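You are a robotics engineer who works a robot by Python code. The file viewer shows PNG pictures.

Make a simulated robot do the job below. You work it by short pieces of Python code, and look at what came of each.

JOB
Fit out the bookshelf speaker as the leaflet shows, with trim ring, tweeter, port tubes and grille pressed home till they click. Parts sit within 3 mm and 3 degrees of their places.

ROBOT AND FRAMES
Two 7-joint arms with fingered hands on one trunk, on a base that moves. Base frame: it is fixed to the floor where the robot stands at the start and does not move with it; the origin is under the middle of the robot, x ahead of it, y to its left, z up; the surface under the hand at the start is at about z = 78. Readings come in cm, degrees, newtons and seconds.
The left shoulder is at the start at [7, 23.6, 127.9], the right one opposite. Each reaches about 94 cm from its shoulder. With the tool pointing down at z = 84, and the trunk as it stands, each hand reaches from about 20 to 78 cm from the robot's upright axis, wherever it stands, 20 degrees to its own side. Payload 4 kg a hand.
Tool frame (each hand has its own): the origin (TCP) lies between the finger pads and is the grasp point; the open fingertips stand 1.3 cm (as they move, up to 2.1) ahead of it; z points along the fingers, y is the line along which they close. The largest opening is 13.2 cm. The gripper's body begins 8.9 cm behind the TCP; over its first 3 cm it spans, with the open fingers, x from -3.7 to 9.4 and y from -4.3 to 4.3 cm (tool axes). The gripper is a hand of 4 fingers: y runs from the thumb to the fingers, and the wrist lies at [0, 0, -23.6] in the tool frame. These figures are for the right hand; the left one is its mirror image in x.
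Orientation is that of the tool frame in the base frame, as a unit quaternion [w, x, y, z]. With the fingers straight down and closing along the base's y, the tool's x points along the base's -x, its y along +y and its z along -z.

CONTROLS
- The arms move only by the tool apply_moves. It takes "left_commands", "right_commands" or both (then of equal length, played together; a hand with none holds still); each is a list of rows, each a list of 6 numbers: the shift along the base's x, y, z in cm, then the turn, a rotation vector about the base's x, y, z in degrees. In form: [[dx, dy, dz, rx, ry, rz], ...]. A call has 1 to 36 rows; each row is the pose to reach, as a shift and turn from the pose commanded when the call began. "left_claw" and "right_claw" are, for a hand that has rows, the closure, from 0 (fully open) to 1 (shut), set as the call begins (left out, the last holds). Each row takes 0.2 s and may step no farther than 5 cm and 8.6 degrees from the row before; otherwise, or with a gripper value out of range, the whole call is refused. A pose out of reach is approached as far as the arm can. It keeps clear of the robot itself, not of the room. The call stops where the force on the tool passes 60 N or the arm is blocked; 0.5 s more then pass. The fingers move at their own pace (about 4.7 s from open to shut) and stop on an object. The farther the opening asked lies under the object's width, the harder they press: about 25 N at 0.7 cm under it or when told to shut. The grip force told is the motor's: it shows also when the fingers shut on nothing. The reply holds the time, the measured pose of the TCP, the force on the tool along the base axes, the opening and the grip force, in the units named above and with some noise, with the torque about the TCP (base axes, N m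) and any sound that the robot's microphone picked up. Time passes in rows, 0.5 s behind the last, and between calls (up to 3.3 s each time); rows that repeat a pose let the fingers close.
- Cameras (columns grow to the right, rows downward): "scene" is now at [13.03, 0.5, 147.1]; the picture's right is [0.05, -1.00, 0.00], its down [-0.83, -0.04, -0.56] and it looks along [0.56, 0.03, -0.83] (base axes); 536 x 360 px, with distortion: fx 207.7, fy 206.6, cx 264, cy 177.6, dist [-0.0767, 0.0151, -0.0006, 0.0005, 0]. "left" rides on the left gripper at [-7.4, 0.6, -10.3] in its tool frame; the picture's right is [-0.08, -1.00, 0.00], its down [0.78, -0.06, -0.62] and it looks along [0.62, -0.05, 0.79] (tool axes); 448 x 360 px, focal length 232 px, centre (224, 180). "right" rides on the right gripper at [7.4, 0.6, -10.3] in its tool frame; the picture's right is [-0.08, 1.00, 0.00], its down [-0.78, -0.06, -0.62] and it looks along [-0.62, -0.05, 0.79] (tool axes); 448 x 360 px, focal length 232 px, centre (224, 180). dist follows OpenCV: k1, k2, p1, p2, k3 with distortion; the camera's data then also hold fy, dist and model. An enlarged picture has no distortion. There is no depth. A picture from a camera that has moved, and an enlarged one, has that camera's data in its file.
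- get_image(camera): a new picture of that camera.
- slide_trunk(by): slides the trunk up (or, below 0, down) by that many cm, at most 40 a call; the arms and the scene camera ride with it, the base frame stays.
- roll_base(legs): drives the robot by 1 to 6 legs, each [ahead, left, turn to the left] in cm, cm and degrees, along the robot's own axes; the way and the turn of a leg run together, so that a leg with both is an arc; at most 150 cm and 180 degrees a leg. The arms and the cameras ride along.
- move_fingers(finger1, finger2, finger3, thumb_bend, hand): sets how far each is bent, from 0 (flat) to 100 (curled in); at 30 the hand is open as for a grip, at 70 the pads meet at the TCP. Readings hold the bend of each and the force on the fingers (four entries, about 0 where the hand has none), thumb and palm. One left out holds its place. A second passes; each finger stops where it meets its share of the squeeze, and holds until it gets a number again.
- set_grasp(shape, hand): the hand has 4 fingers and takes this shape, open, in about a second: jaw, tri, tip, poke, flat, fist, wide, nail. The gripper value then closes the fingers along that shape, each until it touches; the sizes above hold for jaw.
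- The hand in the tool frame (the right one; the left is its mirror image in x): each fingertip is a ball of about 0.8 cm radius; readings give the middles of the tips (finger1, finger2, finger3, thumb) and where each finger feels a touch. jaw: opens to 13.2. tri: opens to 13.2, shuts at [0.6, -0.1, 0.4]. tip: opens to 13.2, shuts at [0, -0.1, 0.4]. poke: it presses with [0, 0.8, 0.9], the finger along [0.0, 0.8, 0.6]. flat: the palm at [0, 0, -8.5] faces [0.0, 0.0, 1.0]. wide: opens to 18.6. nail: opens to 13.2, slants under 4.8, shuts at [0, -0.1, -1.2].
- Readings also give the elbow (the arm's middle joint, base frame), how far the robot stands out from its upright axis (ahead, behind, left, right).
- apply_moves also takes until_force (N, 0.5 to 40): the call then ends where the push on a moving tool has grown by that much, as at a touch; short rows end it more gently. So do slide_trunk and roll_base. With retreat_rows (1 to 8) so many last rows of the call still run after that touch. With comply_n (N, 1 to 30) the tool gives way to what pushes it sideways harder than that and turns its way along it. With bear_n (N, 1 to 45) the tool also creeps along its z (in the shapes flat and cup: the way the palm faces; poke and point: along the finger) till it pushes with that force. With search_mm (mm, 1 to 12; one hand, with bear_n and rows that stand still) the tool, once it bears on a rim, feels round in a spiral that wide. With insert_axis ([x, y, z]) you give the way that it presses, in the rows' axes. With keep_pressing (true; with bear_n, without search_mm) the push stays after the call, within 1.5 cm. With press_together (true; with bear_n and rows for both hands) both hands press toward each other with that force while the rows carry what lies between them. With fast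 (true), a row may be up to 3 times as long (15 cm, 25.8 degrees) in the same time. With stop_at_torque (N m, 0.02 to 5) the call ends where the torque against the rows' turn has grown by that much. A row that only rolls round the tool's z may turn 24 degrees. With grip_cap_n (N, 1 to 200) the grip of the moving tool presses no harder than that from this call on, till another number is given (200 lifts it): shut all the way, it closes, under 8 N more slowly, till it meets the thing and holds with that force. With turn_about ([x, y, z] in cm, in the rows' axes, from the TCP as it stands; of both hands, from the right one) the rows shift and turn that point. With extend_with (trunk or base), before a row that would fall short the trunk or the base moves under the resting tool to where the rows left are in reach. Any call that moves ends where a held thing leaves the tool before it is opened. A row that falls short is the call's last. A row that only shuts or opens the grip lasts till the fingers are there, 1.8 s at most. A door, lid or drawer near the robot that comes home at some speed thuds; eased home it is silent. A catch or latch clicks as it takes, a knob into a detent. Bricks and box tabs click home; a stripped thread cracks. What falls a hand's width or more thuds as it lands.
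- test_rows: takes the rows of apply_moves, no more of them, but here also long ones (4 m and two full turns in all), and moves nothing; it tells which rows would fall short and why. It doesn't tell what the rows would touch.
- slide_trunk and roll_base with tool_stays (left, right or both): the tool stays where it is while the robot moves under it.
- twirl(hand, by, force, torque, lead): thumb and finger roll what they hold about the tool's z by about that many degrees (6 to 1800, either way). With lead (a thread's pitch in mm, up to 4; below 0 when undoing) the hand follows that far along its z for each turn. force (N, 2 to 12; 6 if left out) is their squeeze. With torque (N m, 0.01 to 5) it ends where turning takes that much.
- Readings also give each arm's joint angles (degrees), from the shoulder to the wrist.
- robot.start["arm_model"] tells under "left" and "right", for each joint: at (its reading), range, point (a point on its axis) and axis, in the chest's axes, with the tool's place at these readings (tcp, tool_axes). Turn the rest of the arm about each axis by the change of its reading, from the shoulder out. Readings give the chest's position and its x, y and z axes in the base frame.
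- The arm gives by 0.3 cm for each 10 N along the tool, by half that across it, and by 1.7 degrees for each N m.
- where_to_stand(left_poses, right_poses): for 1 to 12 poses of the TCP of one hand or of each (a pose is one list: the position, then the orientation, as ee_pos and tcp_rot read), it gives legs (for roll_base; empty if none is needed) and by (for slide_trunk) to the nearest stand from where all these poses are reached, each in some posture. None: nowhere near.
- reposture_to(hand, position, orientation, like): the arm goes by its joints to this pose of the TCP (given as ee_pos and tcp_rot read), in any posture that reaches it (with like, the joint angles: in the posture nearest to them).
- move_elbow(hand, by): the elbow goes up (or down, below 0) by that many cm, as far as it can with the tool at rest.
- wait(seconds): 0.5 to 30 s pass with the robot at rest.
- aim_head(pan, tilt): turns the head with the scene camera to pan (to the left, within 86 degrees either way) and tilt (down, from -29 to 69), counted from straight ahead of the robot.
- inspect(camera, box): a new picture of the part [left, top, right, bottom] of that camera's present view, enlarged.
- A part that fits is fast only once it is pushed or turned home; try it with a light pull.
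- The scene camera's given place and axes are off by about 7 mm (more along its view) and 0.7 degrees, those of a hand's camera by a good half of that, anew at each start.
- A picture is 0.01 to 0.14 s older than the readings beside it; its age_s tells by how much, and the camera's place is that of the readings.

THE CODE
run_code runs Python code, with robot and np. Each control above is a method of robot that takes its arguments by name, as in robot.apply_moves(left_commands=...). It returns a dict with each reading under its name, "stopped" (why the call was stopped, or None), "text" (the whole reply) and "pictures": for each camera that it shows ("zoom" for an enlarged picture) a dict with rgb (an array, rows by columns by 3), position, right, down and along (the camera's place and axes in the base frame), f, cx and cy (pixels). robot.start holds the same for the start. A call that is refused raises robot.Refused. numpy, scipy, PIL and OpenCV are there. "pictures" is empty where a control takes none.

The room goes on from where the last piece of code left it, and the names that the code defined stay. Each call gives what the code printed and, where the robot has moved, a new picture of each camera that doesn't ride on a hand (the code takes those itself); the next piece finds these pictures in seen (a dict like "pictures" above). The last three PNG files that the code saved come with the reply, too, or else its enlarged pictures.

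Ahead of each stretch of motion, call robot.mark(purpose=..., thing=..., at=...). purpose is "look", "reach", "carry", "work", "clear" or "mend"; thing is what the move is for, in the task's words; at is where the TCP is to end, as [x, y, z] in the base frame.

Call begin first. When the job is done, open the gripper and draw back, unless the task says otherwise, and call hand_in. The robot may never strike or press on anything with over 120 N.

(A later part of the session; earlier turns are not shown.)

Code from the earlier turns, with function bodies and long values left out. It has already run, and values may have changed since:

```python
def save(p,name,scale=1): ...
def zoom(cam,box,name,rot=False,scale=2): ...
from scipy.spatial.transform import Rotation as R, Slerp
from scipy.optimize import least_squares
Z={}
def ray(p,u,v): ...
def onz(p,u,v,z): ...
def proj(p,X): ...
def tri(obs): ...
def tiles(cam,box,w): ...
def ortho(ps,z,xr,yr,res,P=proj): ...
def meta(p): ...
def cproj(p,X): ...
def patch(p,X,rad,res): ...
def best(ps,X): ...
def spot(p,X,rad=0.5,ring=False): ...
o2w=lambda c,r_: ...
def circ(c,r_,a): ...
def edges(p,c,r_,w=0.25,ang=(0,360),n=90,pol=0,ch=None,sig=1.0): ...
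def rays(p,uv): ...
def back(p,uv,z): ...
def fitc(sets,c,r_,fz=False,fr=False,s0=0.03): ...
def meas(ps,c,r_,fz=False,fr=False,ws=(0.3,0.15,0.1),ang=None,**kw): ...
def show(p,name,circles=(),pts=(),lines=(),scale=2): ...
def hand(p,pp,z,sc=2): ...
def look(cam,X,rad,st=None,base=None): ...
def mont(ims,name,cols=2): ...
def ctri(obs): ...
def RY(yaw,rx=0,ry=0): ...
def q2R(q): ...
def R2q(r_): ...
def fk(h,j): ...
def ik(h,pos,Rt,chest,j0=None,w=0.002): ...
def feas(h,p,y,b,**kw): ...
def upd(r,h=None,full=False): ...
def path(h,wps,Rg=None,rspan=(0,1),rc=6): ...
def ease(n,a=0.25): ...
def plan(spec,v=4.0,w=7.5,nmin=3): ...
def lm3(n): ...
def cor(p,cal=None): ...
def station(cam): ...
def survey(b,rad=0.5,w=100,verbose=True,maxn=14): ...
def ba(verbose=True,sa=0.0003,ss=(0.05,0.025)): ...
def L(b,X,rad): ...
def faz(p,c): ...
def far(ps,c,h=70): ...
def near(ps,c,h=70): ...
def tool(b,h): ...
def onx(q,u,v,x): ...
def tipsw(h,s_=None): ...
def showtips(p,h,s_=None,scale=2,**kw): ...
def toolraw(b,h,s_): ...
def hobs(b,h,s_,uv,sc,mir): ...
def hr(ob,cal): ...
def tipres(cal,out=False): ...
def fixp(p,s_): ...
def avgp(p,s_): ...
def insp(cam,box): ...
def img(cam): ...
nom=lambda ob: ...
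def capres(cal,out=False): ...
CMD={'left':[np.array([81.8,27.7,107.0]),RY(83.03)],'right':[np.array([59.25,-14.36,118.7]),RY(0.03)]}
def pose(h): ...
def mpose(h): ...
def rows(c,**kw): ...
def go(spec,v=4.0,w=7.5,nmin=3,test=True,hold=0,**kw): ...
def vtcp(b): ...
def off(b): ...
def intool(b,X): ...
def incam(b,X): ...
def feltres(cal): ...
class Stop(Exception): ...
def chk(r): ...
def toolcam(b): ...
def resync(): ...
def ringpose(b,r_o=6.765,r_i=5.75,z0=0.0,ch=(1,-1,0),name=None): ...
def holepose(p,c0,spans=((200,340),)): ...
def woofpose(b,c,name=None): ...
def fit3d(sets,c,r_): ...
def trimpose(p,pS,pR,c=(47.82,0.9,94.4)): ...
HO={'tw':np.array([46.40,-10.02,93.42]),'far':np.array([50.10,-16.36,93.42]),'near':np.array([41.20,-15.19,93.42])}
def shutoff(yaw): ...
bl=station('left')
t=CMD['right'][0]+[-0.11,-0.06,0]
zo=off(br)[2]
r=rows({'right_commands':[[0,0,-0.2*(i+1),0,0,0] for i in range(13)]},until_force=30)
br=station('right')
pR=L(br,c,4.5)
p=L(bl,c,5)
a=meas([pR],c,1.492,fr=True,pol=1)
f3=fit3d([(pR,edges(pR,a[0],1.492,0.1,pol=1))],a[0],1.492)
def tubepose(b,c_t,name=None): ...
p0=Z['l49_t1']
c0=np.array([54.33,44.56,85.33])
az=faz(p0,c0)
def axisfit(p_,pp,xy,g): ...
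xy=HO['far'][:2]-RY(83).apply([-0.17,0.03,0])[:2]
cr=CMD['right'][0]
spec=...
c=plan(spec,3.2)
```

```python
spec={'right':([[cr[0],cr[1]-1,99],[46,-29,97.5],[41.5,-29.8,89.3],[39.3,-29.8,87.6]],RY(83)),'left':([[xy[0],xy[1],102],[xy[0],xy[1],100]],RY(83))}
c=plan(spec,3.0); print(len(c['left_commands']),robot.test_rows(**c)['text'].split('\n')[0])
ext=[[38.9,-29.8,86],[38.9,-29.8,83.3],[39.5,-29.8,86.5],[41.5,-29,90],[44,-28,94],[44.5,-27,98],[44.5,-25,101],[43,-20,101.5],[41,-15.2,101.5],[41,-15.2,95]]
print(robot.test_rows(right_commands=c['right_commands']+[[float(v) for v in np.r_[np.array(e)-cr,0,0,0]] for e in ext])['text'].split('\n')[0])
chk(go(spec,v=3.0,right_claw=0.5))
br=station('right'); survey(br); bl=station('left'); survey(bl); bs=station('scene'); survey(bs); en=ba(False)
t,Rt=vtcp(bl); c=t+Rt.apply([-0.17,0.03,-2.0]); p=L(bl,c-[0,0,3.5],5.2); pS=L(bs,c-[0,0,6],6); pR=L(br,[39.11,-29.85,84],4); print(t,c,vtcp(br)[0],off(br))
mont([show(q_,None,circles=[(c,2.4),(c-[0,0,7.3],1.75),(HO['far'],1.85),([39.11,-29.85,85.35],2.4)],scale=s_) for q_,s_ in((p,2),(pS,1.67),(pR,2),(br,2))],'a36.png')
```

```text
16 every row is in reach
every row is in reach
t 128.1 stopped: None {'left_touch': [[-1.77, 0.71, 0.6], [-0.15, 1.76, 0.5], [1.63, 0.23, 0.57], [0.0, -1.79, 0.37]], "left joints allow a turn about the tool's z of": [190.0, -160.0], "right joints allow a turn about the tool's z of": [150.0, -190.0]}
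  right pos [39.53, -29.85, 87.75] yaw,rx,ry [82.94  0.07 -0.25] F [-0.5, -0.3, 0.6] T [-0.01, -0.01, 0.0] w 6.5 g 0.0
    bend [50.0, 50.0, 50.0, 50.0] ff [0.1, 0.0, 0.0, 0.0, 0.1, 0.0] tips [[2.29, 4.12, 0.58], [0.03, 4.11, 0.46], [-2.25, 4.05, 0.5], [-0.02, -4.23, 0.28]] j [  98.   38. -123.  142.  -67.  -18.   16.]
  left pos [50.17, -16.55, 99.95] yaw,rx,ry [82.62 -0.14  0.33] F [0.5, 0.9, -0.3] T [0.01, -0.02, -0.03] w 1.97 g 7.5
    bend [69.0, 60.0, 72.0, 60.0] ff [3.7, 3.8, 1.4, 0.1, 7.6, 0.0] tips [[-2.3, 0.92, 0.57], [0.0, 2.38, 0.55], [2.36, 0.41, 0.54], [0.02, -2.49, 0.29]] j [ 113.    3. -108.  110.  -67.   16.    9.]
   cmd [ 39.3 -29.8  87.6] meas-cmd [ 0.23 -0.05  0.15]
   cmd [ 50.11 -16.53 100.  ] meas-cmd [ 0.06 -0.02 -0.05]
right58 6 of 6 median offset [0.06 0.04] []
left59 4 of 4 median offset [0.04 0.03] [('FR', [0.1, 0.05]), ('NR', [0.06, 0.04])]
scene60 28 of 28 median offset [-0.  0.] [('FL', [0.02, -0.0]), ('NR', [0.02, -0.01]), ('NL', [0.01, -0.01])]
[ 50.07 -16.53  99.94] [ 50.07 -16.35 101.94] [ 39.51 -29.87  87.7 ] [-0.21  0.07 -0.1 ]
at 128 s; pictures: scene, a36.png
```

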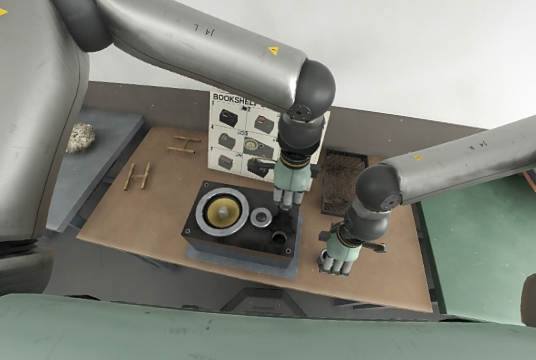

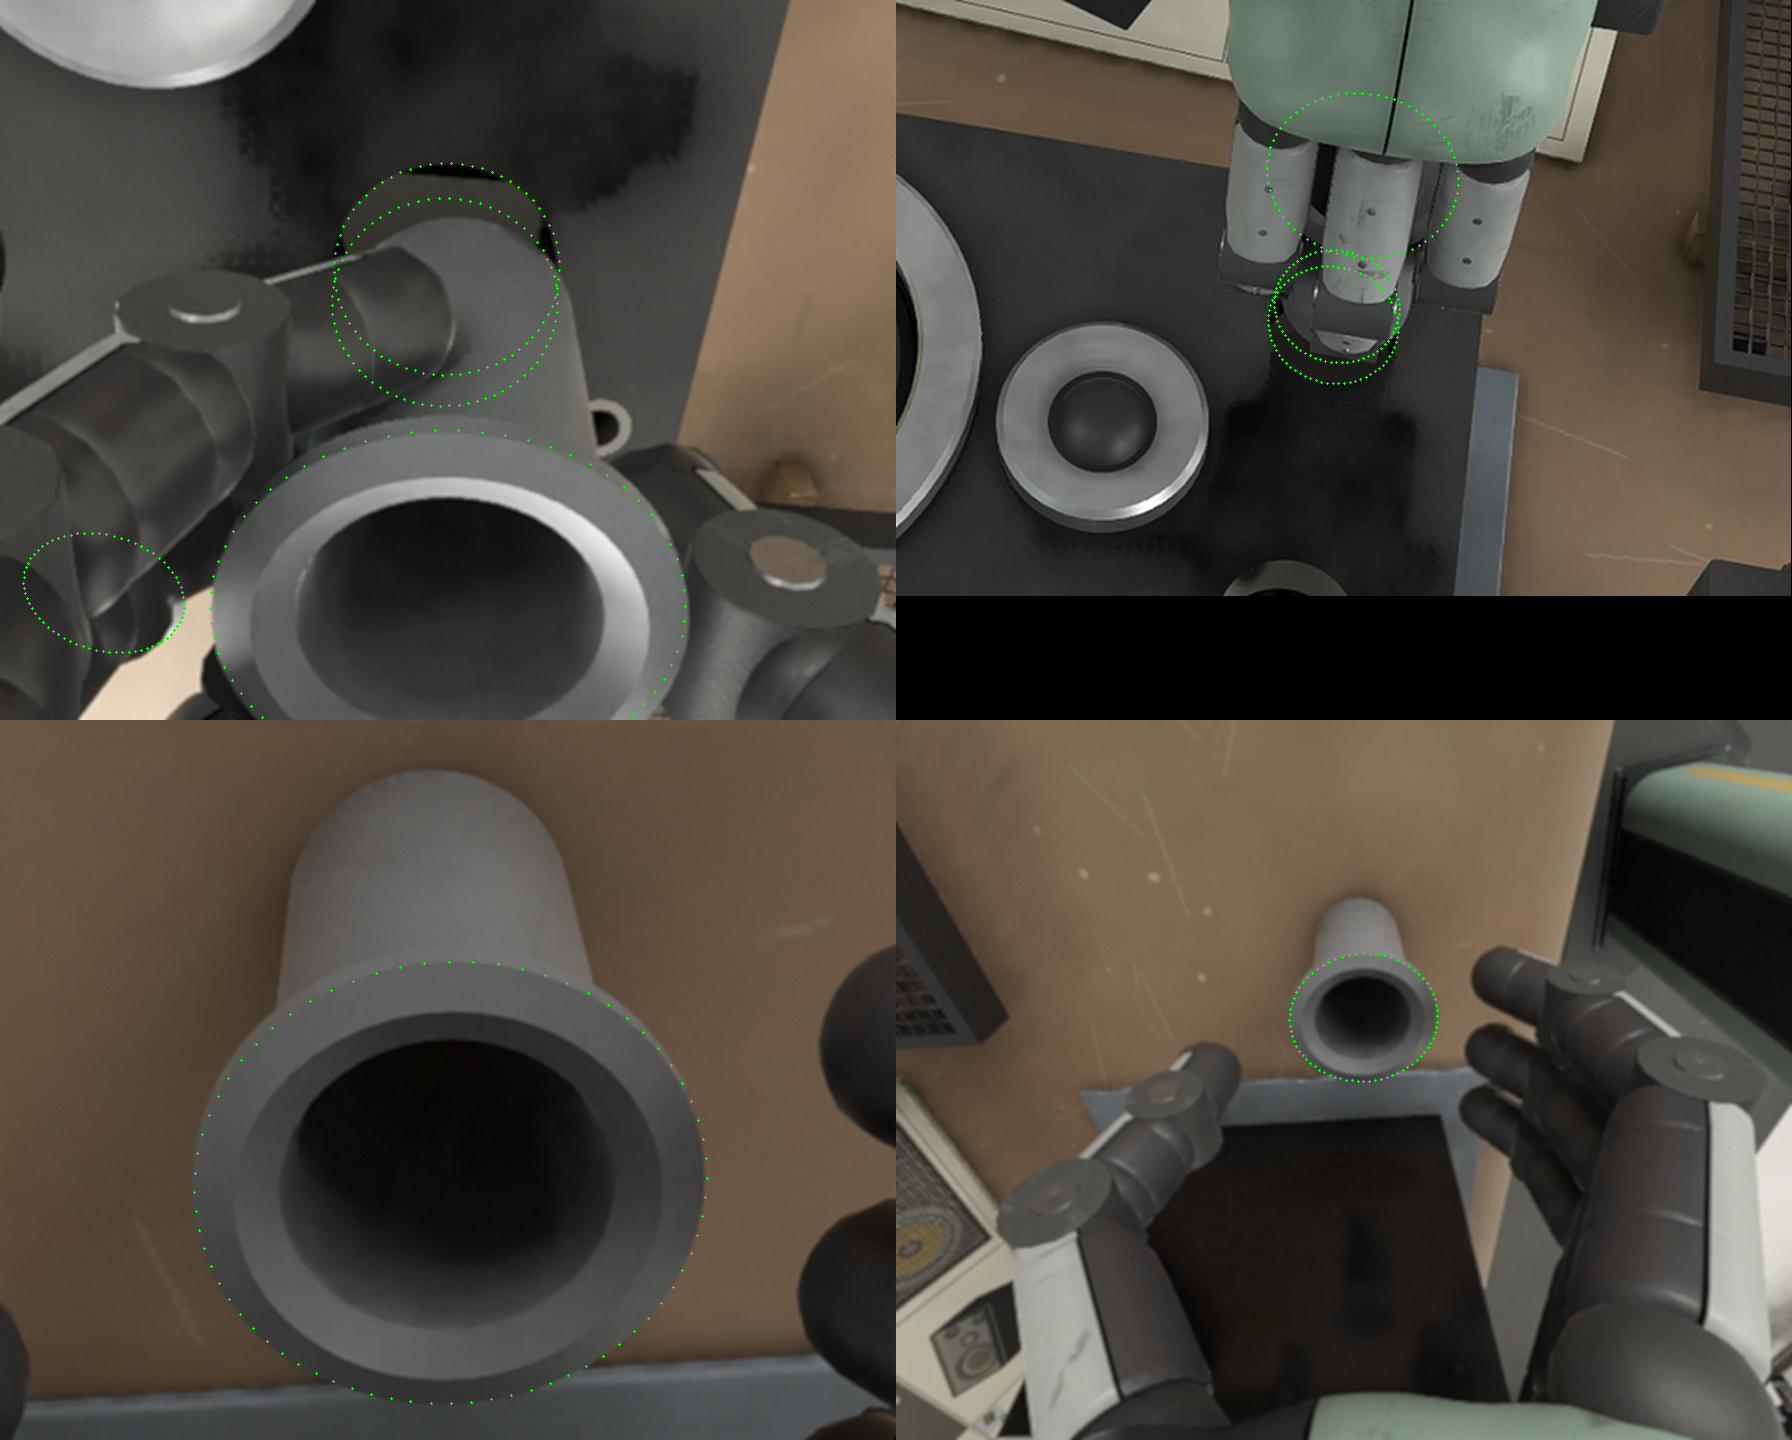

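```python
def tubefit(b,c,bot0):
    pt=L(b,c,3); az=faz(pt,c)
    th=meas([pt],c-[0,0,0.25],1.6,fr=True,pol=1,ang=[(az+125,az+235)],fz=True,ws=(0.3,0.1))
    e=np.concatenate([edges(pt,th[0],1.6,0.12,(az+110,az+250),pol=1),edges(pt,th[0],1.6,0.15,(az-100,az+100))]); th=fitc([(pt,e)],th[0],1.6,fr=True,s0=0.01); T=th[0]
    pb=L(b,bot0,2.8); s=1 if b['cam']=='left' else -1
    bo=meas([pb],np.r_[bot0[:2],T[2]-7.07],1.75,fr=True,fz=True,ang=[sorted((az+180+15*s,az+180-40*s))],ws=(0.3,0.1))
    Bm=bo[0]; ax=(T-Bm)/np.linalg.norm(T-Bm); print('throat',th,'bottom',bo,'axis tilt',np.degrees(ax[:2]))
    return T,Bm,ax,pt,pb
T,Bm,ax,pt,pb=tubefit(bl,c,c+[0.15,-0.3,-7.3])
hh=meas([pb],HO['far'],1.85,fr=True,fz=True,ang=[(10,170)]); print('hole in this view',hh)
mont([show(pt,None,circles=[(T,1.6)]),show(pb,None,circles=[(Bm,1.75),(Bm+ax*1.5,1.8),hh[:2]]),show(pS,None,circles=[(Bm,1.75)],scale=1.67)],'a37.png')
```

```text
throat (array([ 50.08, -16.3 , 101.92]), 1.6, (0.015, 173, 180)) bottom (array([ 50.19, -16.56,  94.85]), 1.75, (0.007, 90, 90)) axis tilt [-0.89  2.12]
hole in this view (array([ 50.07, -16.37,  93.42]), 1.85, (0.006, 81, 87))
at 128 s; pictures: a37.png
```

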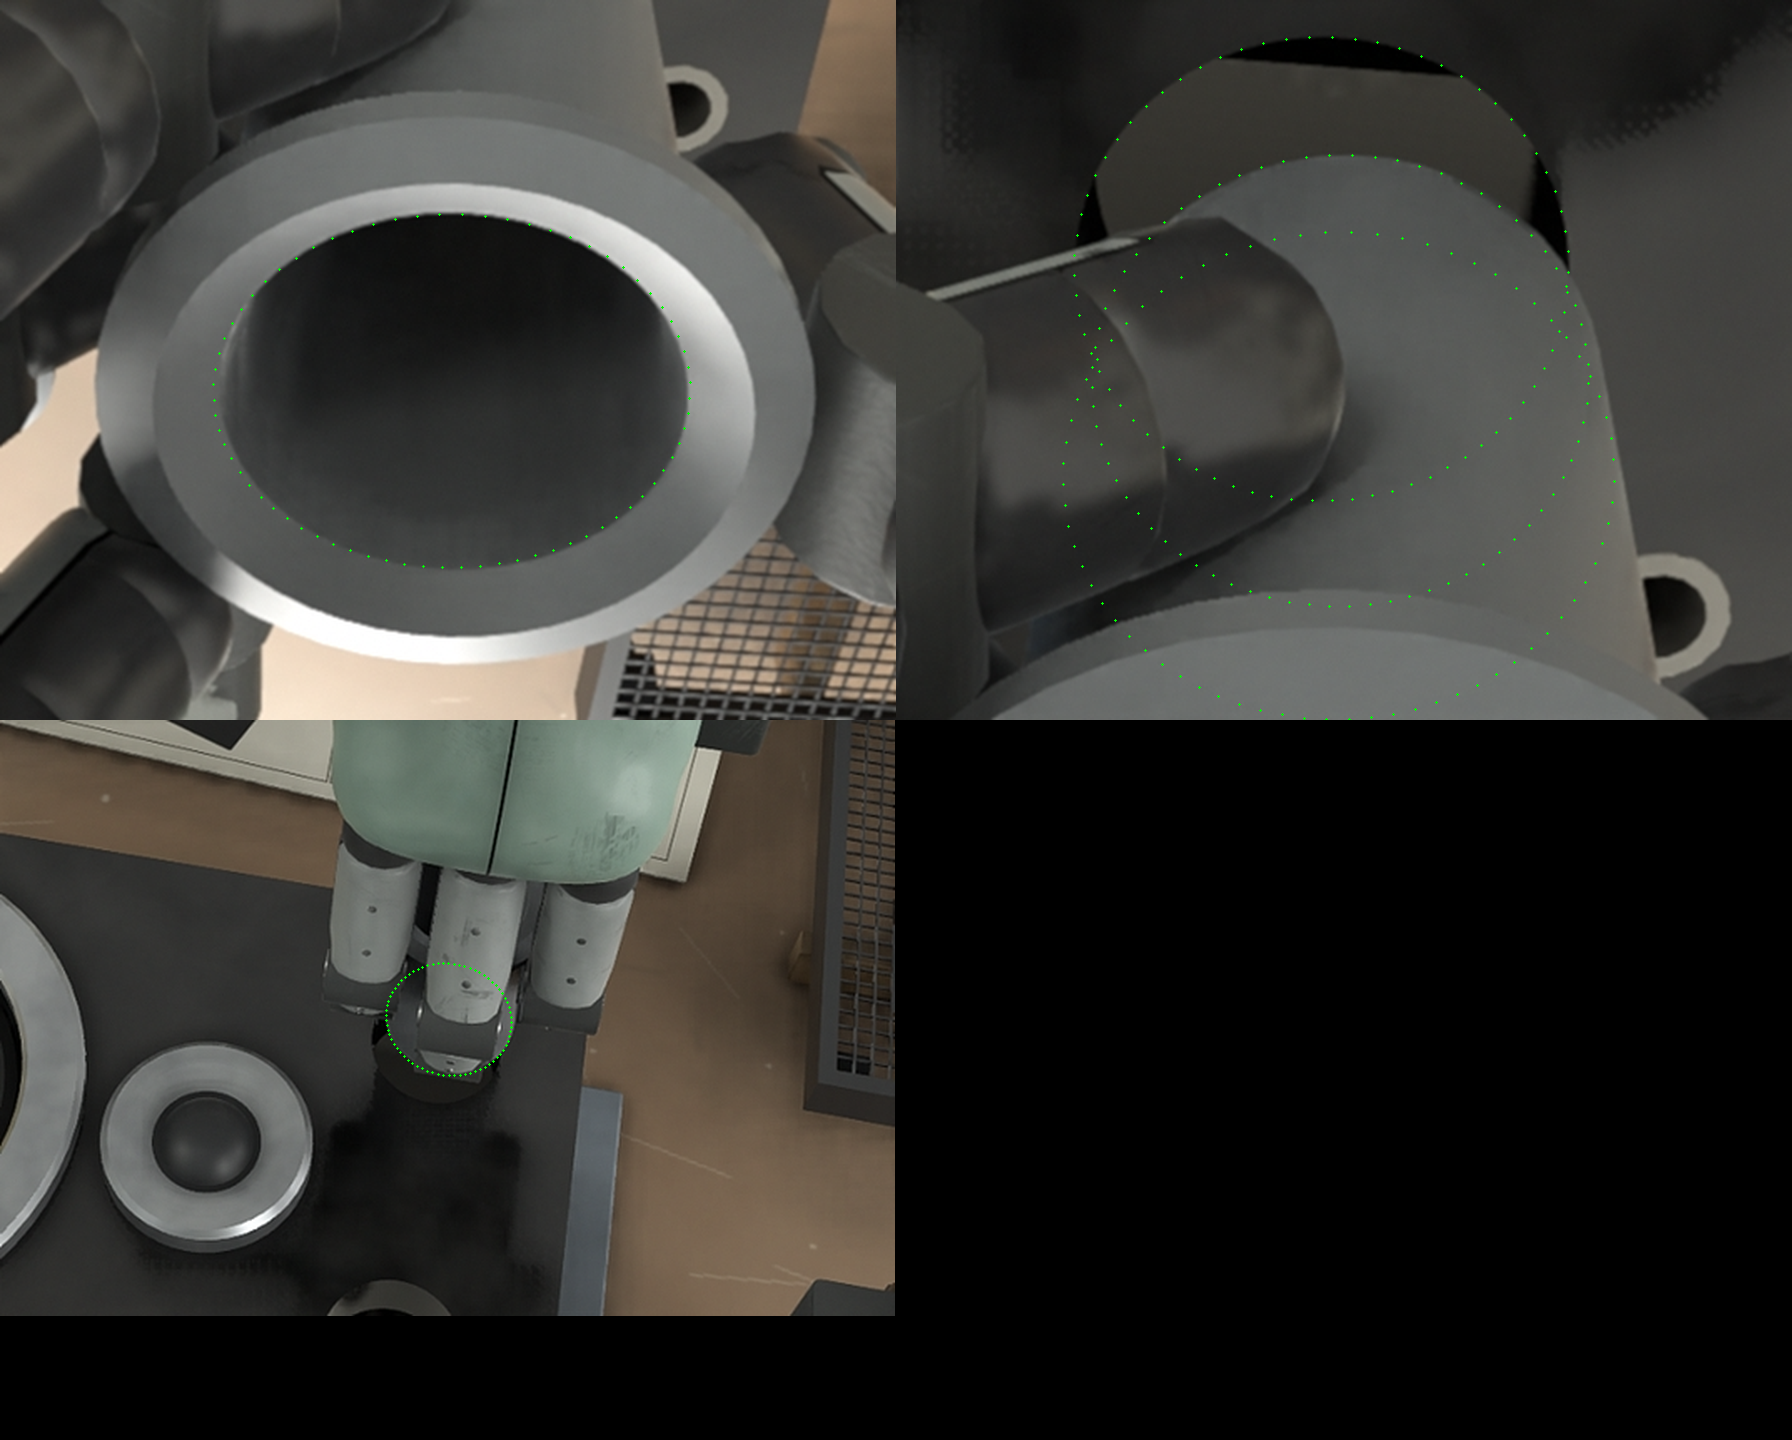

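```python
def insert_plan(b,Bm,ax,hole,z_end):
    h=b['cam']; t=vtcp(b)[0]; dR=R.from_rotvec(np.cross(ax,[0,0,1])); v=dR.apply(Bm-t); xy=hole[:2]-v[:2]+off(b)[:2]; zo=off(b)[2]
    z_in=hole[2]-v[2]+zo; print('xy',xy,'enters at',z_in); return xy,z_in,z_end+zo,dR*CMD[h][1]
xy,z_in,z_end,Rn=insert_plan(bl,Bm,ax,np.array([50.08,-16.37,93.42]),95.3)
tr=np.array([39.11,-29.85,83.3])+off(br)+shutoff(83)
chk(go({'left':([[xy[0],xy[1],z_in+0.6],[xy[0],xy[1],z_end]],Rn,(0,0.17),0.2),'right':([tr+[0,0,3.2],tr],None)},v=0.5,until_force=4))
r=rows({'left_commands':[[0]*6]*3,'right_commands':[[0]*6]*3},left_claw=0.69,right_claw=1,grip_cap_n=12)
bl=station('left'); br=station('right'); p=L(bl,HO['far']+[0,0,1],4.5); pR=L(br,[39.11,-29.85,83],4.5)
print(meas([p],HO['far']+[0,0,0.45],2.4,fr=True,pol=-1,ang=[(170,350)]))
mont([show(p,None),show(pR,None)],'a38.png')
```

```text
xy [ 50.08 -16.53] enters at 98.56426244043952
t 131.0 stopped: None {'left_touch': [[-1.82, 0.73, 0.57], [-0.1, 1.84, 0.49], [1.64, 0.21, 0.5], [-0.15, -1.8, 0.35]], "left joints allow a turn about the tool's z of": [190.0, -170.0], "right joints allow a turn about the tool's z of": [160.0, -180.0]}
  left pos [50.05, -16.58, 95.16] yaw,rx,ry [82.64  2.25  0.91] F [-0.5, -0.1, -0.1] T [0.05, -0.01, 0.0] w 1.97 g 8.4
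    bend [69.0, 61.0, 72.0, 60.0] ff [3.9, 3.8, 1.2, 0.0, 7.7, 0.0] tips [[-2.3, 0.92, 0.57], [0.0, 2.38, 0.55], [2.36, 0.41, 0.54], [0.02, -2.49, 0.29]] j [ 109.   -0. -112.  106.  -65.   14.    8.]
  right pos [38.97, -29.83, 83.09] yaw,rx,ry [82.87  0.14 -0.33] F [-0.4, -0.7, -0.2] T [-0.01, 0.03, -0.01] w 6.5 g 0.0
    bend [50.0, 50.0, 50.0, 50.0] ff [0.0, 0.0, 0.1, 0.0, 0.1, 0.1] tips [[2.29, 4.12, 0.58], [0.03, 4.11, 0.46], [-2.25, 4.05, 0.5], [-0.02, -4.23, 0.28]] j [  92.   37. -127.  137.  -63.  -25.   12.]
   cmd [ 50.08 -16.53  95.36] meas-cmd [-0.03 -0.05 -0.2 ]
   cmd [ 38.85 -29.77  83.2 ] meas-cmd [ 0.12 -0.06 -0.11]
t 134.4 stopped: None {'left_mean force': [-0.04, 0.21, -0.11], 'right_mean force': [0.02, -0.13, 0.09], 'right_touch': [[1.69, 0.49, 0.57], [0.0, 1.63, 0.48], [-1.72, 0.59, 0.52], [-0.01, -1.82, 0.3]], "left joints allow a turn about the tool's z of": [190.0, -170.0], "right joints allow a turn about the tool's z of": [160.0, -180.0]}
  left pos [50.05, -16.6, 95.18] yaw,rx,ry [82.64  2.25  0.91] F [-0.9, -0.2, -0.3] T [0.01, -0.02, 0.01] w 5.85 g 0.0
    bend [53.0, 52.0, 53.0, 52.0] ff [0.0, 0.0, 0.0, 0.1, 0.0, 0.1] tips [[-2.31, 3.75, 0.44], [0.04, 3.63, 0.42], [2.35, 3.61, 0.49], [0.0, -3.9, 0.34]] j [ 109.   -0. -112.  106.  -65.   14.    8.]
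  right pos [38.98, -29.82, 83.11] yaw,rx,ry [82.78  0.14 -0.33] F [-0.5, 0.3, 1.1] T [0.01, 0.02, -0.02] w 2.24 g 8.1
    bend [71.0, 61.0, 71.0, 60.0] ff [2.4, 3.2, 2.0, 0.0, 6.8, 0.1] tips [[2.3, 0.68, 0.5], [-0.02, 2.27, 0.49], [-2.32, 0.76, 0.44], [0.02, -2.59, 0.29]] j [  92.   37. -127.  137.  -63.  -25.   12.]
   cmd [ 50.08 -16.53  95.36] meas-cmd [-0.03 -0.07 -0.18]
   cmd [ 38.85 -29.77  83.2 ] meas-cmd [ 0.13 -0.05 -0.09]
(array([ 50.2 , -16.34,  93.88]), 2.4, (0.0, 90, 90))
at 134 s; pictures: scene, a38.png
```

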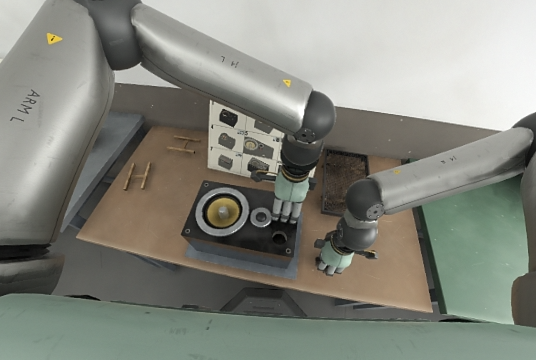

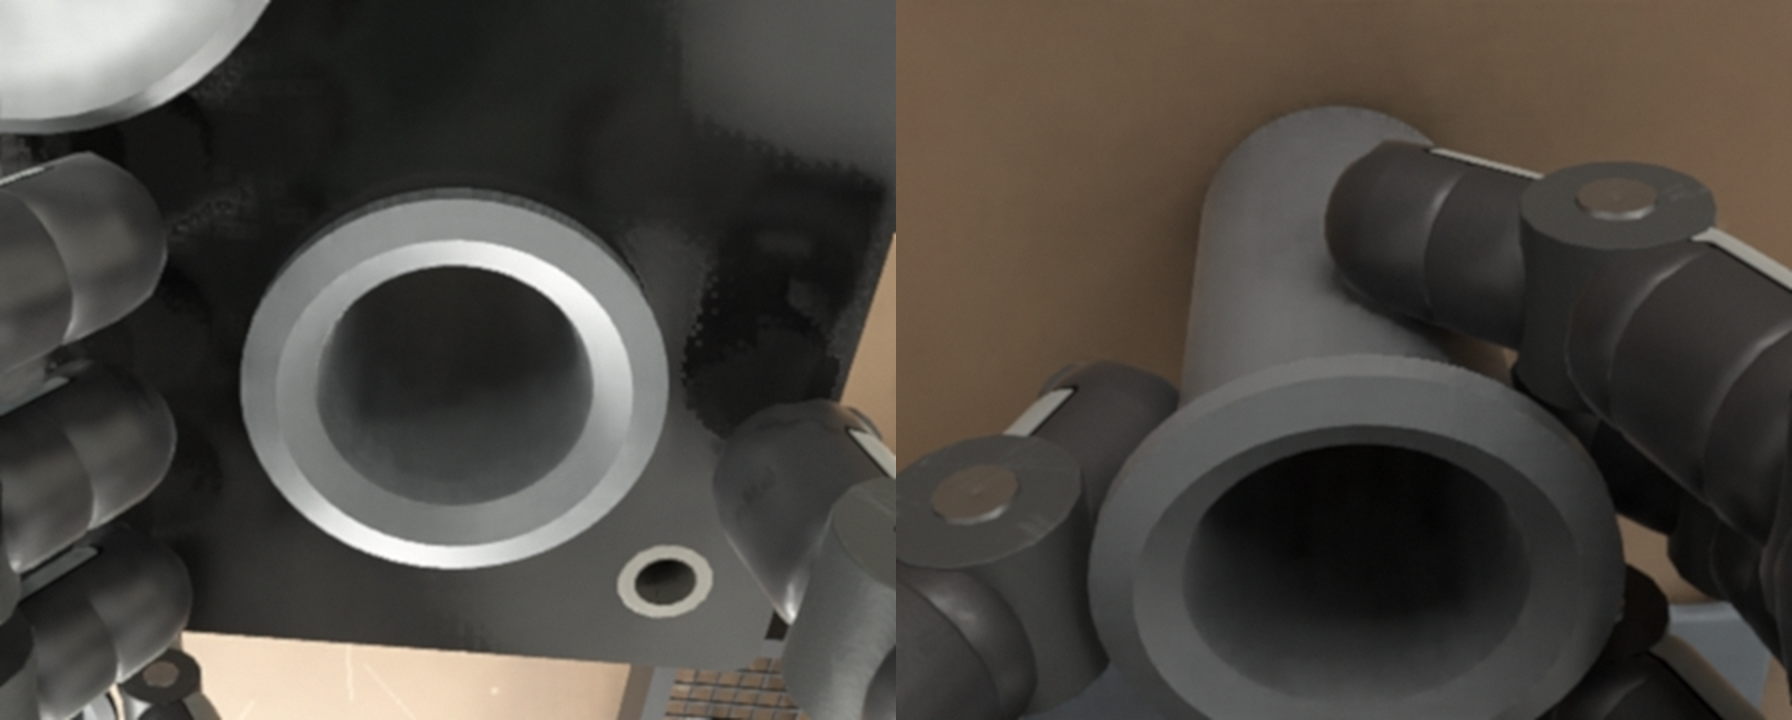

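```python
robot.mark(purpose='work',thing='port tube',at=[49.9,-16.3,95.1])
t=np.array([50.12-0.25,-16.35+0.03,95.7])+off(bl)
chk(go({'left':([t],RY(83.3))},nmin=2,hold=4,left_claw=0.855,grip_cap_n=200))
r=rows({'left_commands':[[0,0,-0.2*(i+1),0,0,0] for i in range(13)]},until_force=28); print(r.get('heard'))
bl=station('left'); p=L(bl,HO['far']+[0,0,1],4.5)
print(meas([p],HO['far']+[0,0,0.3],2.4,fr=True,pol=-1,ang=[(225,315)]),meas([p],HO['far']+[0,0,0.05],1.6,fr=True,pol=1,ang=[(30,150)]))
show(p,'a39.png')
```

```text
t 136.1 stopped: None {'left_mean force': [0.25, -0.09, -0.04], 'right_mean force': [0.15, 0.04, 0.11], 'right_touch': [[1.68, 0.53, 0.56], [0.0, 1.7, 0.49], [-1.68, 0.44, 0.54], [-0.02, -1.92, 0.29]], "left joints allow a turn about the tool's z of": [190.0, -170.0]}
  left pos [49.93, -16.35, 95.82] yaw,rx,ry [83.03 -0.15  0.17] F [-0.2, 0.3, 0.4] T [0.0, 0.0, 0.0] w 2.58 g 0.1
    bend [64.0, 64.0, 64.0, 63.0] ff [0.0, 0.1, 0.0, 0.0, 0.0, 0.0] tips [[-2.35, 1.86, 0.42], [-0.06, 1.87, 0.37], [2.2, 1.85, 0.4], [0.01, -1.71, 0.07]] j [ 109.    2. -111.  109.  -64.   12.    9.]
   cmd [ 49.87 -16.3   95.93] meas-cmd [ 0.06 -0.05 -0.11]
t 138.6 stopped: stopped in row 10 (left hand): the force on the tool changed by as much as was asked; the commanded pose now lies on the row's line, as far along as the tool got {'left_touch': [None, [0.04, 2.08, 1.48], None, None], 'right_touch': [[1.69, 0.54, 0.45], [0.0, 1.65, 0.46], [-1.76, 0.38, 0.45], [0.04, -1.91, 0.3]], "left joints allow a turn about the tool's z of": [190.0, -170.0], 'heard': 'snap', 'stopped in row 10 (left hand)': "the force on the tool changed by as much as was asked; the commanded pose now lies on the row's line, as far along as the tool got"}
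  left pos [50.04, -16.45, 95.08] yaw,rx,ry [82.94 -0.23  0.26] F [-0.2, -0.4, 4.1] T [0.04, 0.07, 0.01] w 2.53 g 0.1
    bend [62.0, 62.0, 62.0, 62.0] ff [0.1, 4.2, 0.0, 0.0, 0.0, 0.0] tips [[-2.21, 2.07, 0.53], [0.06, 2.1, 0.59], [2.36, 2.14, 0.5], [0.03, -2.49, 0.48]] j [ 109.    2. -112.  109.  -64.   11.    8.]
   (planned end [ 49.87 -16.3   93.33] )
   cmd [ 49.87 -16.3   95.08] meas-cmd [ 0.17 -0.15  0.  ]
snap
(array([ 50.12, -16.46,  93.65]), 2.4, (0.0, 90, 90)) (array([ 50.12, -16.56,  93.23]), 1.6, (0.003, 90, 90))
at 139 s; pictures: scene, a39.png
```

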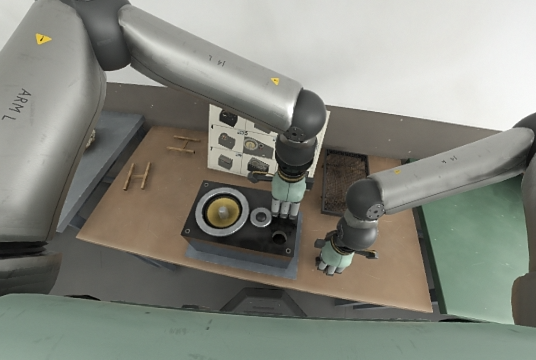

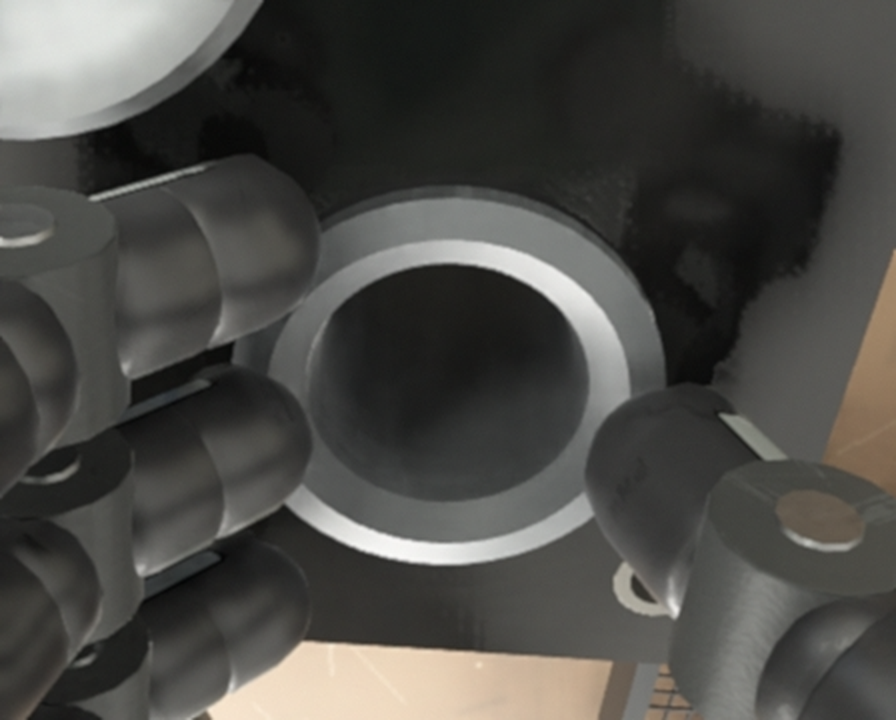

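```python
robot.mark(purpose='carry',thing='port tube',at=[41.1,-15.2,95.2])
xy=HO['near'][:2]+[-0.28,0.05]; cr=CMD['right'][0]; cl=CMD['left'][0]
spec={'right':([[cr[0],cr[1],86.5],[44.3,-28,94],[44.3,-26,102],[xy[0],xy[1],102],[xy[0],xy[1],99.8]],RY(83),(0,1),4),'left':([[cl[0],cl[1],101],[49.3,17,102.5]],RY(82.8))}
c=plan(spec,2.6); pw=np.array(c['right_commands'])[:,:3]+cr; print(pw)
chk(go(spec,v=2.6,left_claw=0.29))
br=station('right'); survey(br); bl=station('left'); survey(bl); bs=station('scene'); survey(bs); en=ba(False)
t,Rt=vtcp(br); c=t+Rt.apply([0,-0.1,-2.25])
T,Bm,ax,pt,pb=tubefit(br,c,c+[0,0,-7.3]); hh=meas([pb],HO['near'],1.85,fr=True,fz=True,ang=[(190,350)]); print('hole in this view',hh)
p=L(bl,Bm+[0,0,1],5); pS=L(bs,Bm,6)
mont([show(pt,None,circles=[(T,1.6)]),show(pb,None,circles=[(Bm,1.75),(Bm+ax*1.5,1.8),hh[:2]]),show(pS,None,circles=[(Bm,1.75)],scale=1.67),show(p,None,circles=[(Bm,1.75),(Bm+ax*3,1.8),(HO['near'],1.85)])],'a40.png')
```

```text
[[ 38.85 -29.77  83.41]
 [ 38.85 -29.77  84.16]
 [ 39.03 -29.71  85.53]
 [ 39.7  -29.5   87.29]
 [ 40.76 -29.15  89.11]
 [ 42.   -28.75  90.83]
 [ 43.09 -28.32  92.64]
 [ 43.85 -27.84  94.6 ]
 [ 44.24 -27.33  96.66]
 [ 44.29 -26.78  98.75]
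 [ 44.11 -25.73 100.6 ]
 [ 43.65 -23.98 101.73]
 [ 43.03 -21.93 102.  ]
 [ 42.39 -19.87 102.  ]
 [ 41.76 -17.84 101.96]
 [ 41.21 -16.08 101.6 ]
 [ 40.93 -15.17 100.72]
 [ 40.92 -15.14  99.99]
 [ 40.92 -15.14  99.8 ]]
t 143.7 stopped: None {'right_touch': [[1.75, 0.46, 0.38], [0.01, 1.76, 0.51], [-1.7, 0.36, 0.47], [0.01, -1.92, 0.28]], "left joints allow a turn about the tool's z of": [140.0, -200.0], "right joints allow a turn about the tool's z of": [130.0, -210.0]}
  right pos [41.17, -15.26, 99.68] yaw,rx,ry [82.87  0.14 -0.33] F [-0.9, 0.8, 0.6] T [-0.01, -0.03, -0.02] w 2.2 g 8.6
    bend [71.0, 61.0, 71.0, 60.0] ff [2.8, 3.6, 1.7, 0.0, 7.1, 0.0] tips [[2.27, 0.61, 0.39], [-0.02, 2.27, 0.49], [-2.32, 0.76, 0.44], [0.02, -2.59, 0.29]] j [ 112.   14. -103.  135.  -69.    9.   38.]
  left pos [49.32, 16.75, 102.42] yaw,rx,ry [82.62 -0.23  0.26] F [-0.6, 0.1, 1.3] T [0.04, 0.06, -0.04] w 13.13 g 0.1
    bend [30.0, 30.0, 30.0, 31.0] ff [0.1, 0.1, 0.0, 0.0, 0.0, 0.1] tips [[-2.26, 7.39, 0.43], [0.06, 7.4, 0.45], [2.31, 7.39, 0.49], [0.0, -7.47, 0.23]] j [ 127.   59. -122.  132.  -78.   14.  -29.]
   cmd [ 40.92 -15.14  99.8 ] meas-cmd [ 0.25 -0.12 -0.12]
   cmd [ 49.3  17.  102.5] meas-cmd [ 0.02 -0.25 -0.08]
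right64 6 of 6 median offset [ 0.11 -0.04] [('FL', [0.16, -0.04]), ('NL', [0.13, -0.01]), ('NR', [0.08, -0.09]), ('FR', [0.09, -0.1])]
left65 13 of 13 median offset [ 0.03 -0.02] [('FR', [0.06, -0.06]), ('NL', [0.05, -0.03]), ('NR', [0.06, -0.06]), ('FL', [0.03, -0.02])]
scene66 33 of 33 median offset [ 0. -0.] [('FL', [0.02, -0.02]), ('NR', [0.02, -0.02]), ('NL', [0.02, -0.02])]
throat (array([ 41.18, -15.12, 101.69]), 1.6, (0.01, 167, 179)) bottom (array([ 41.3 , -15.16,  94.62]), 1.75, (0.004, 90, 90)) axis tilt [-0.97  0.33]
hole in this view (array([ 41.2 , -15.16,  93.42]), 1.85, (0.003, 88, 89))
at 144 s; pictures: scene, a40.png
```

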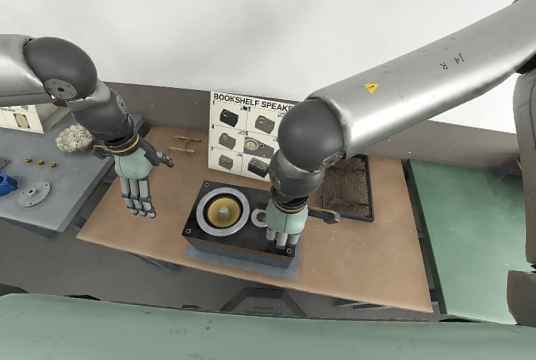

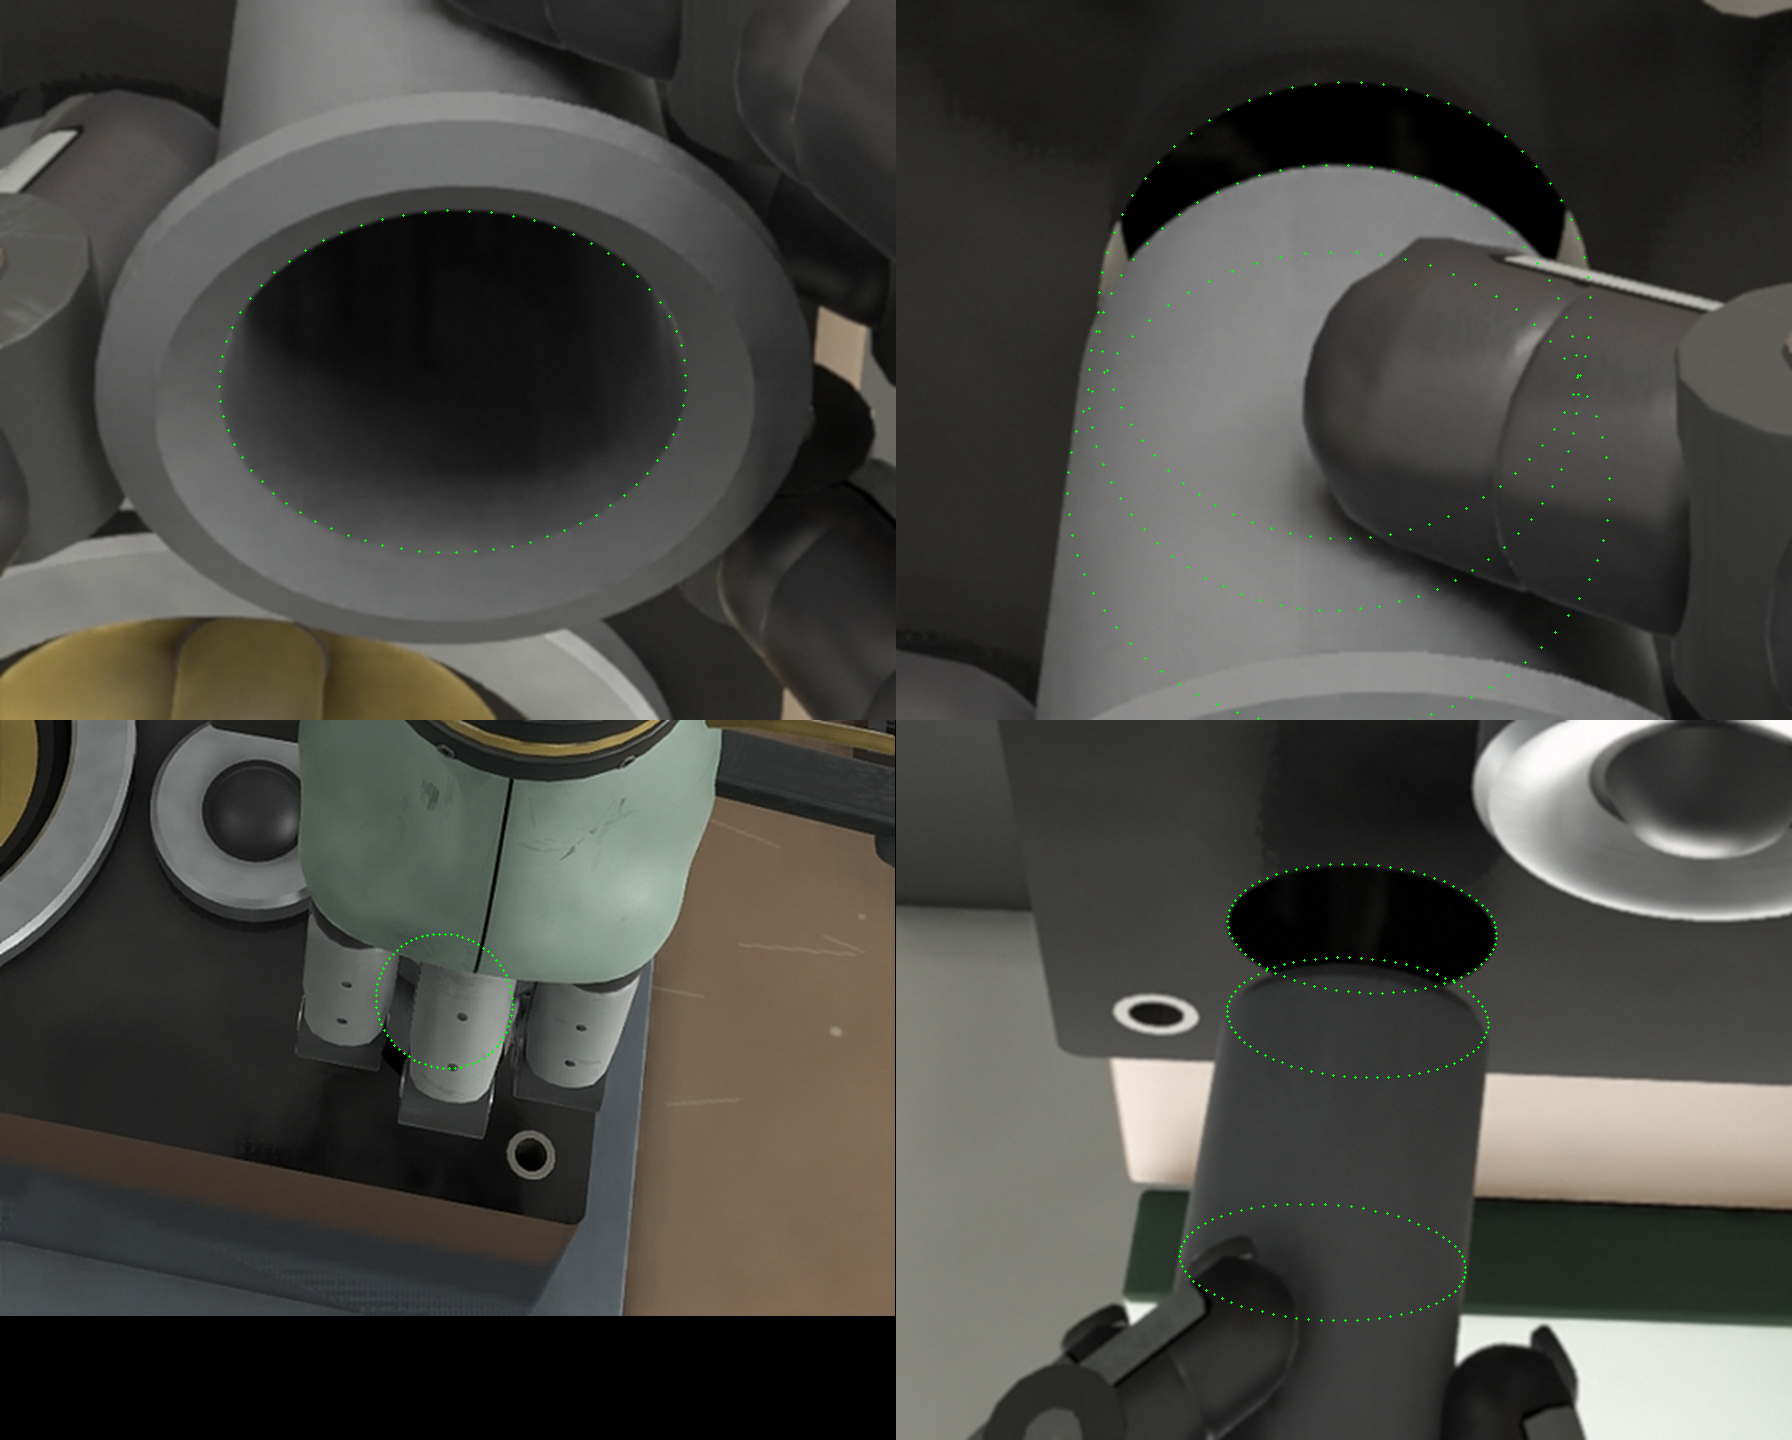

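```python
xy,z_in,z_end,Rn=insert_plan(br,Bm,ax,np.array([41.2,-15.17,93.42]),95.2)
chk(go({'right':([[xy[0],xy[1],z_in+0.6],[xy[0],xy[1],z_end]],Rn,(0,0.15),0.2)},v=0.5,until_force=4))
r=rows({'right_commands':[[0]*6]},right_claw=0.565)
br=station('right'); pR=L(br,HO['near']+[0,0,1],4.5)
a=meas([pR],HO['near']+[0,0,0.45],2.4,fr=True,pol=-1,ang=[(-10,170)]); print(a,off(br))
if abs(a[0][2]-93.87)>0.25 or a[2][1]<70: show(pR,'a41.png'); raise Stop('tube not down')
robot.mark(purpose='work',thing='port tube',at=[41.0,-15.2,95.1])
t=np.array([a[0][0]-0.27,a[0][1]+0.03,a[0][2]+1.8])+off(br)
chk(go({'right':([t],RY(83.1,-0.1,0.3))},nmin=2,hold=4,right_claw=0.795,grip_cap_n=200))
r=rows({'right_commands':[[0,0,-0.2*(i+1),0,0,0] for i in range(13)]},until_force=28); print(r.get('heard'))
br=station('right'); pR=L(br,HO['near']+[0,0,1],4.5); p=L(bl,[45.6,-15.5,94],7.5)
print(meas([pR],HO['near']+[0,0,0.3],2.4,fr=True,pol=-1,ang=[(35,125)]))
mont([show(pR,None),show(p,None,circles=[(HO['near']+[0,0,.3],2.4),(HO['far']+[0,0,.3],2.4)])],'a41.png')
```

```text
xy [ 40.91 -15.18] enters at 98.59804229629698
t 146.2 stopped: None {'right_touch': [[1.64, 0.49, 0.37], [0.04, 1.66, 0.48], [-1.74, 0.49, 0.56], [-0.02, -1.89, 0.26]], "right joints allow a turn about the tool's z of": [140.0, -210.0]}
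  right pos [41.07, -15.19, 95.29] yaw,rx,ry [82.87  0.35  0.46] F [0.0, -0.5, -0.7] T [0.02, 0.0, -0.03] w 2.2 g 8.2
    bend [71.0, 61.0, 71.0, 60.0] ff [2.9, 3.6, 1.8, 0.0, 7.1, 0.0] tips [[2.27, 0.61, 0.39], [-0.02, 2.27, 0.49], [-2.32, 0.76, 0.44], [0.02, -2.59, 0.29]] j [ 108.   13. -109.  133.  -67.    3.   36.]
   cmd [ 40.91 -15.18  95.35] meas-cmd [ 0.16 -0.01 -0.06]
t 148.4 stopped: None {'left_mean force': [0.07, -0.1, -0.17], 'right_mean force': [-0.03, 0.06, -0.1], "right joints allow a turn about the tool's z of": [140.0, -210.0]}
  right pos [41.1, -15.35, 95.21] yaw,rx,ry [82.87  0.35  0.46] F [0.1, 0.1, 0.1] T [0.02, 0.03, -0.01] w 5.85 g 0.0
    bend [53.0, 52.0, 53.0, 52.0] ff [0.0, 0.0, 0.0, 0.0, 0.1, 0.1] tips [[2.24, 3.72, 0.53], [0.04, 3.68, 0.57], [-2.31, 3.63, 0.5], [0.04, -3.86, 0.4]] j [ 107.   13. -109.  133.  -67.    3.   36.]
   cmd [ 40.91 -15.18  95.35] meas-cmd [ 0.19 -0.17 -0.14]
(array([ 41.24, -15.26,  93.88]), 2.4, (0.003, 90, 90)) [-0.22  0.13  0.16]
t 150.1 stopped: None {'left_mean force': [0.06, -0.04, -0.09], 'right_mean force': [-0.04, -0.13, -0.02], "right joints allow a turn about the tool's z of": [130.0, -210.0]}
  right pos [40.92, -15.17, 95.76] yaw,rx,ry [82.87  0.33  0.14] F [-0.5, -0.4, -0.5] T [0.02, 0.0, -0.04] w 2.47 g 0.1
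    bend [63.0, 63.0, 63.0, 63.0] ff [0.0, 0.1, 0.1, 0.0, 0.1, 0.0] tips [[2.31, 2.06, 0.54], [0.03, 1.9, 0.53], [-2.37, 2.05, 0.53], [0.05, -2.01, 0.22]] j [ 108.   12. -108.  134.  -68.    3.   36.]
   cmd [ 40.75 -15.1   95.84] meas-cmd [ 0.17 -0.07 -0.08]
t 152.5 stopped: stopped in row 10 (right hand): the force on the tool changed by as much as was asked; the commanded pose now lies on the row's line, as far along as the tool got {'right_touch': [None, [0.03, 2.02, 1.43], None, [0.45, -2.47, 1.5]], "right joints allow a turn about the tool's z of": [130.0, -210.0], 'heard': 'snap', 'stopped in row 10 (right hand)': "the force on the tool changed by as much as was asked; the commanded pose now lies on the row's line, as far along as the tool got"}
  right pos [40.88, -15.14, 95.3] yaw,rx,ry [82.87  0.07 -0.25] F [0.1, 0.2, 4.8] T [0.05, 0.11, 0.01] w 2.62 g 0.1
    bend [62.0, 62.0, 62.0, 62.0] ff [0.0, 5.1, 0.0, 0.1, 0.5, 0.1] tips [[2.31, 2.11, 0.49], [0.06, 2.05, 0.57], [-2.29, 2.14, 0.62], [-0.01, -2.46, 0.39]] j [ 107.   12. -108.  134.  -68.    2.   37.]
   (planned end [ 40.75 -15.1   93.24] )
   cmd [ 40.75 -15.1   95.3 ] meas-cmd [ 0.13 -0.04  0.  ]
snap
(array([ 41.16, -15.21,  93.76]), 2.4, (0.0, 87, 87))
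at 152 s; pictures: scene, a41.png
```

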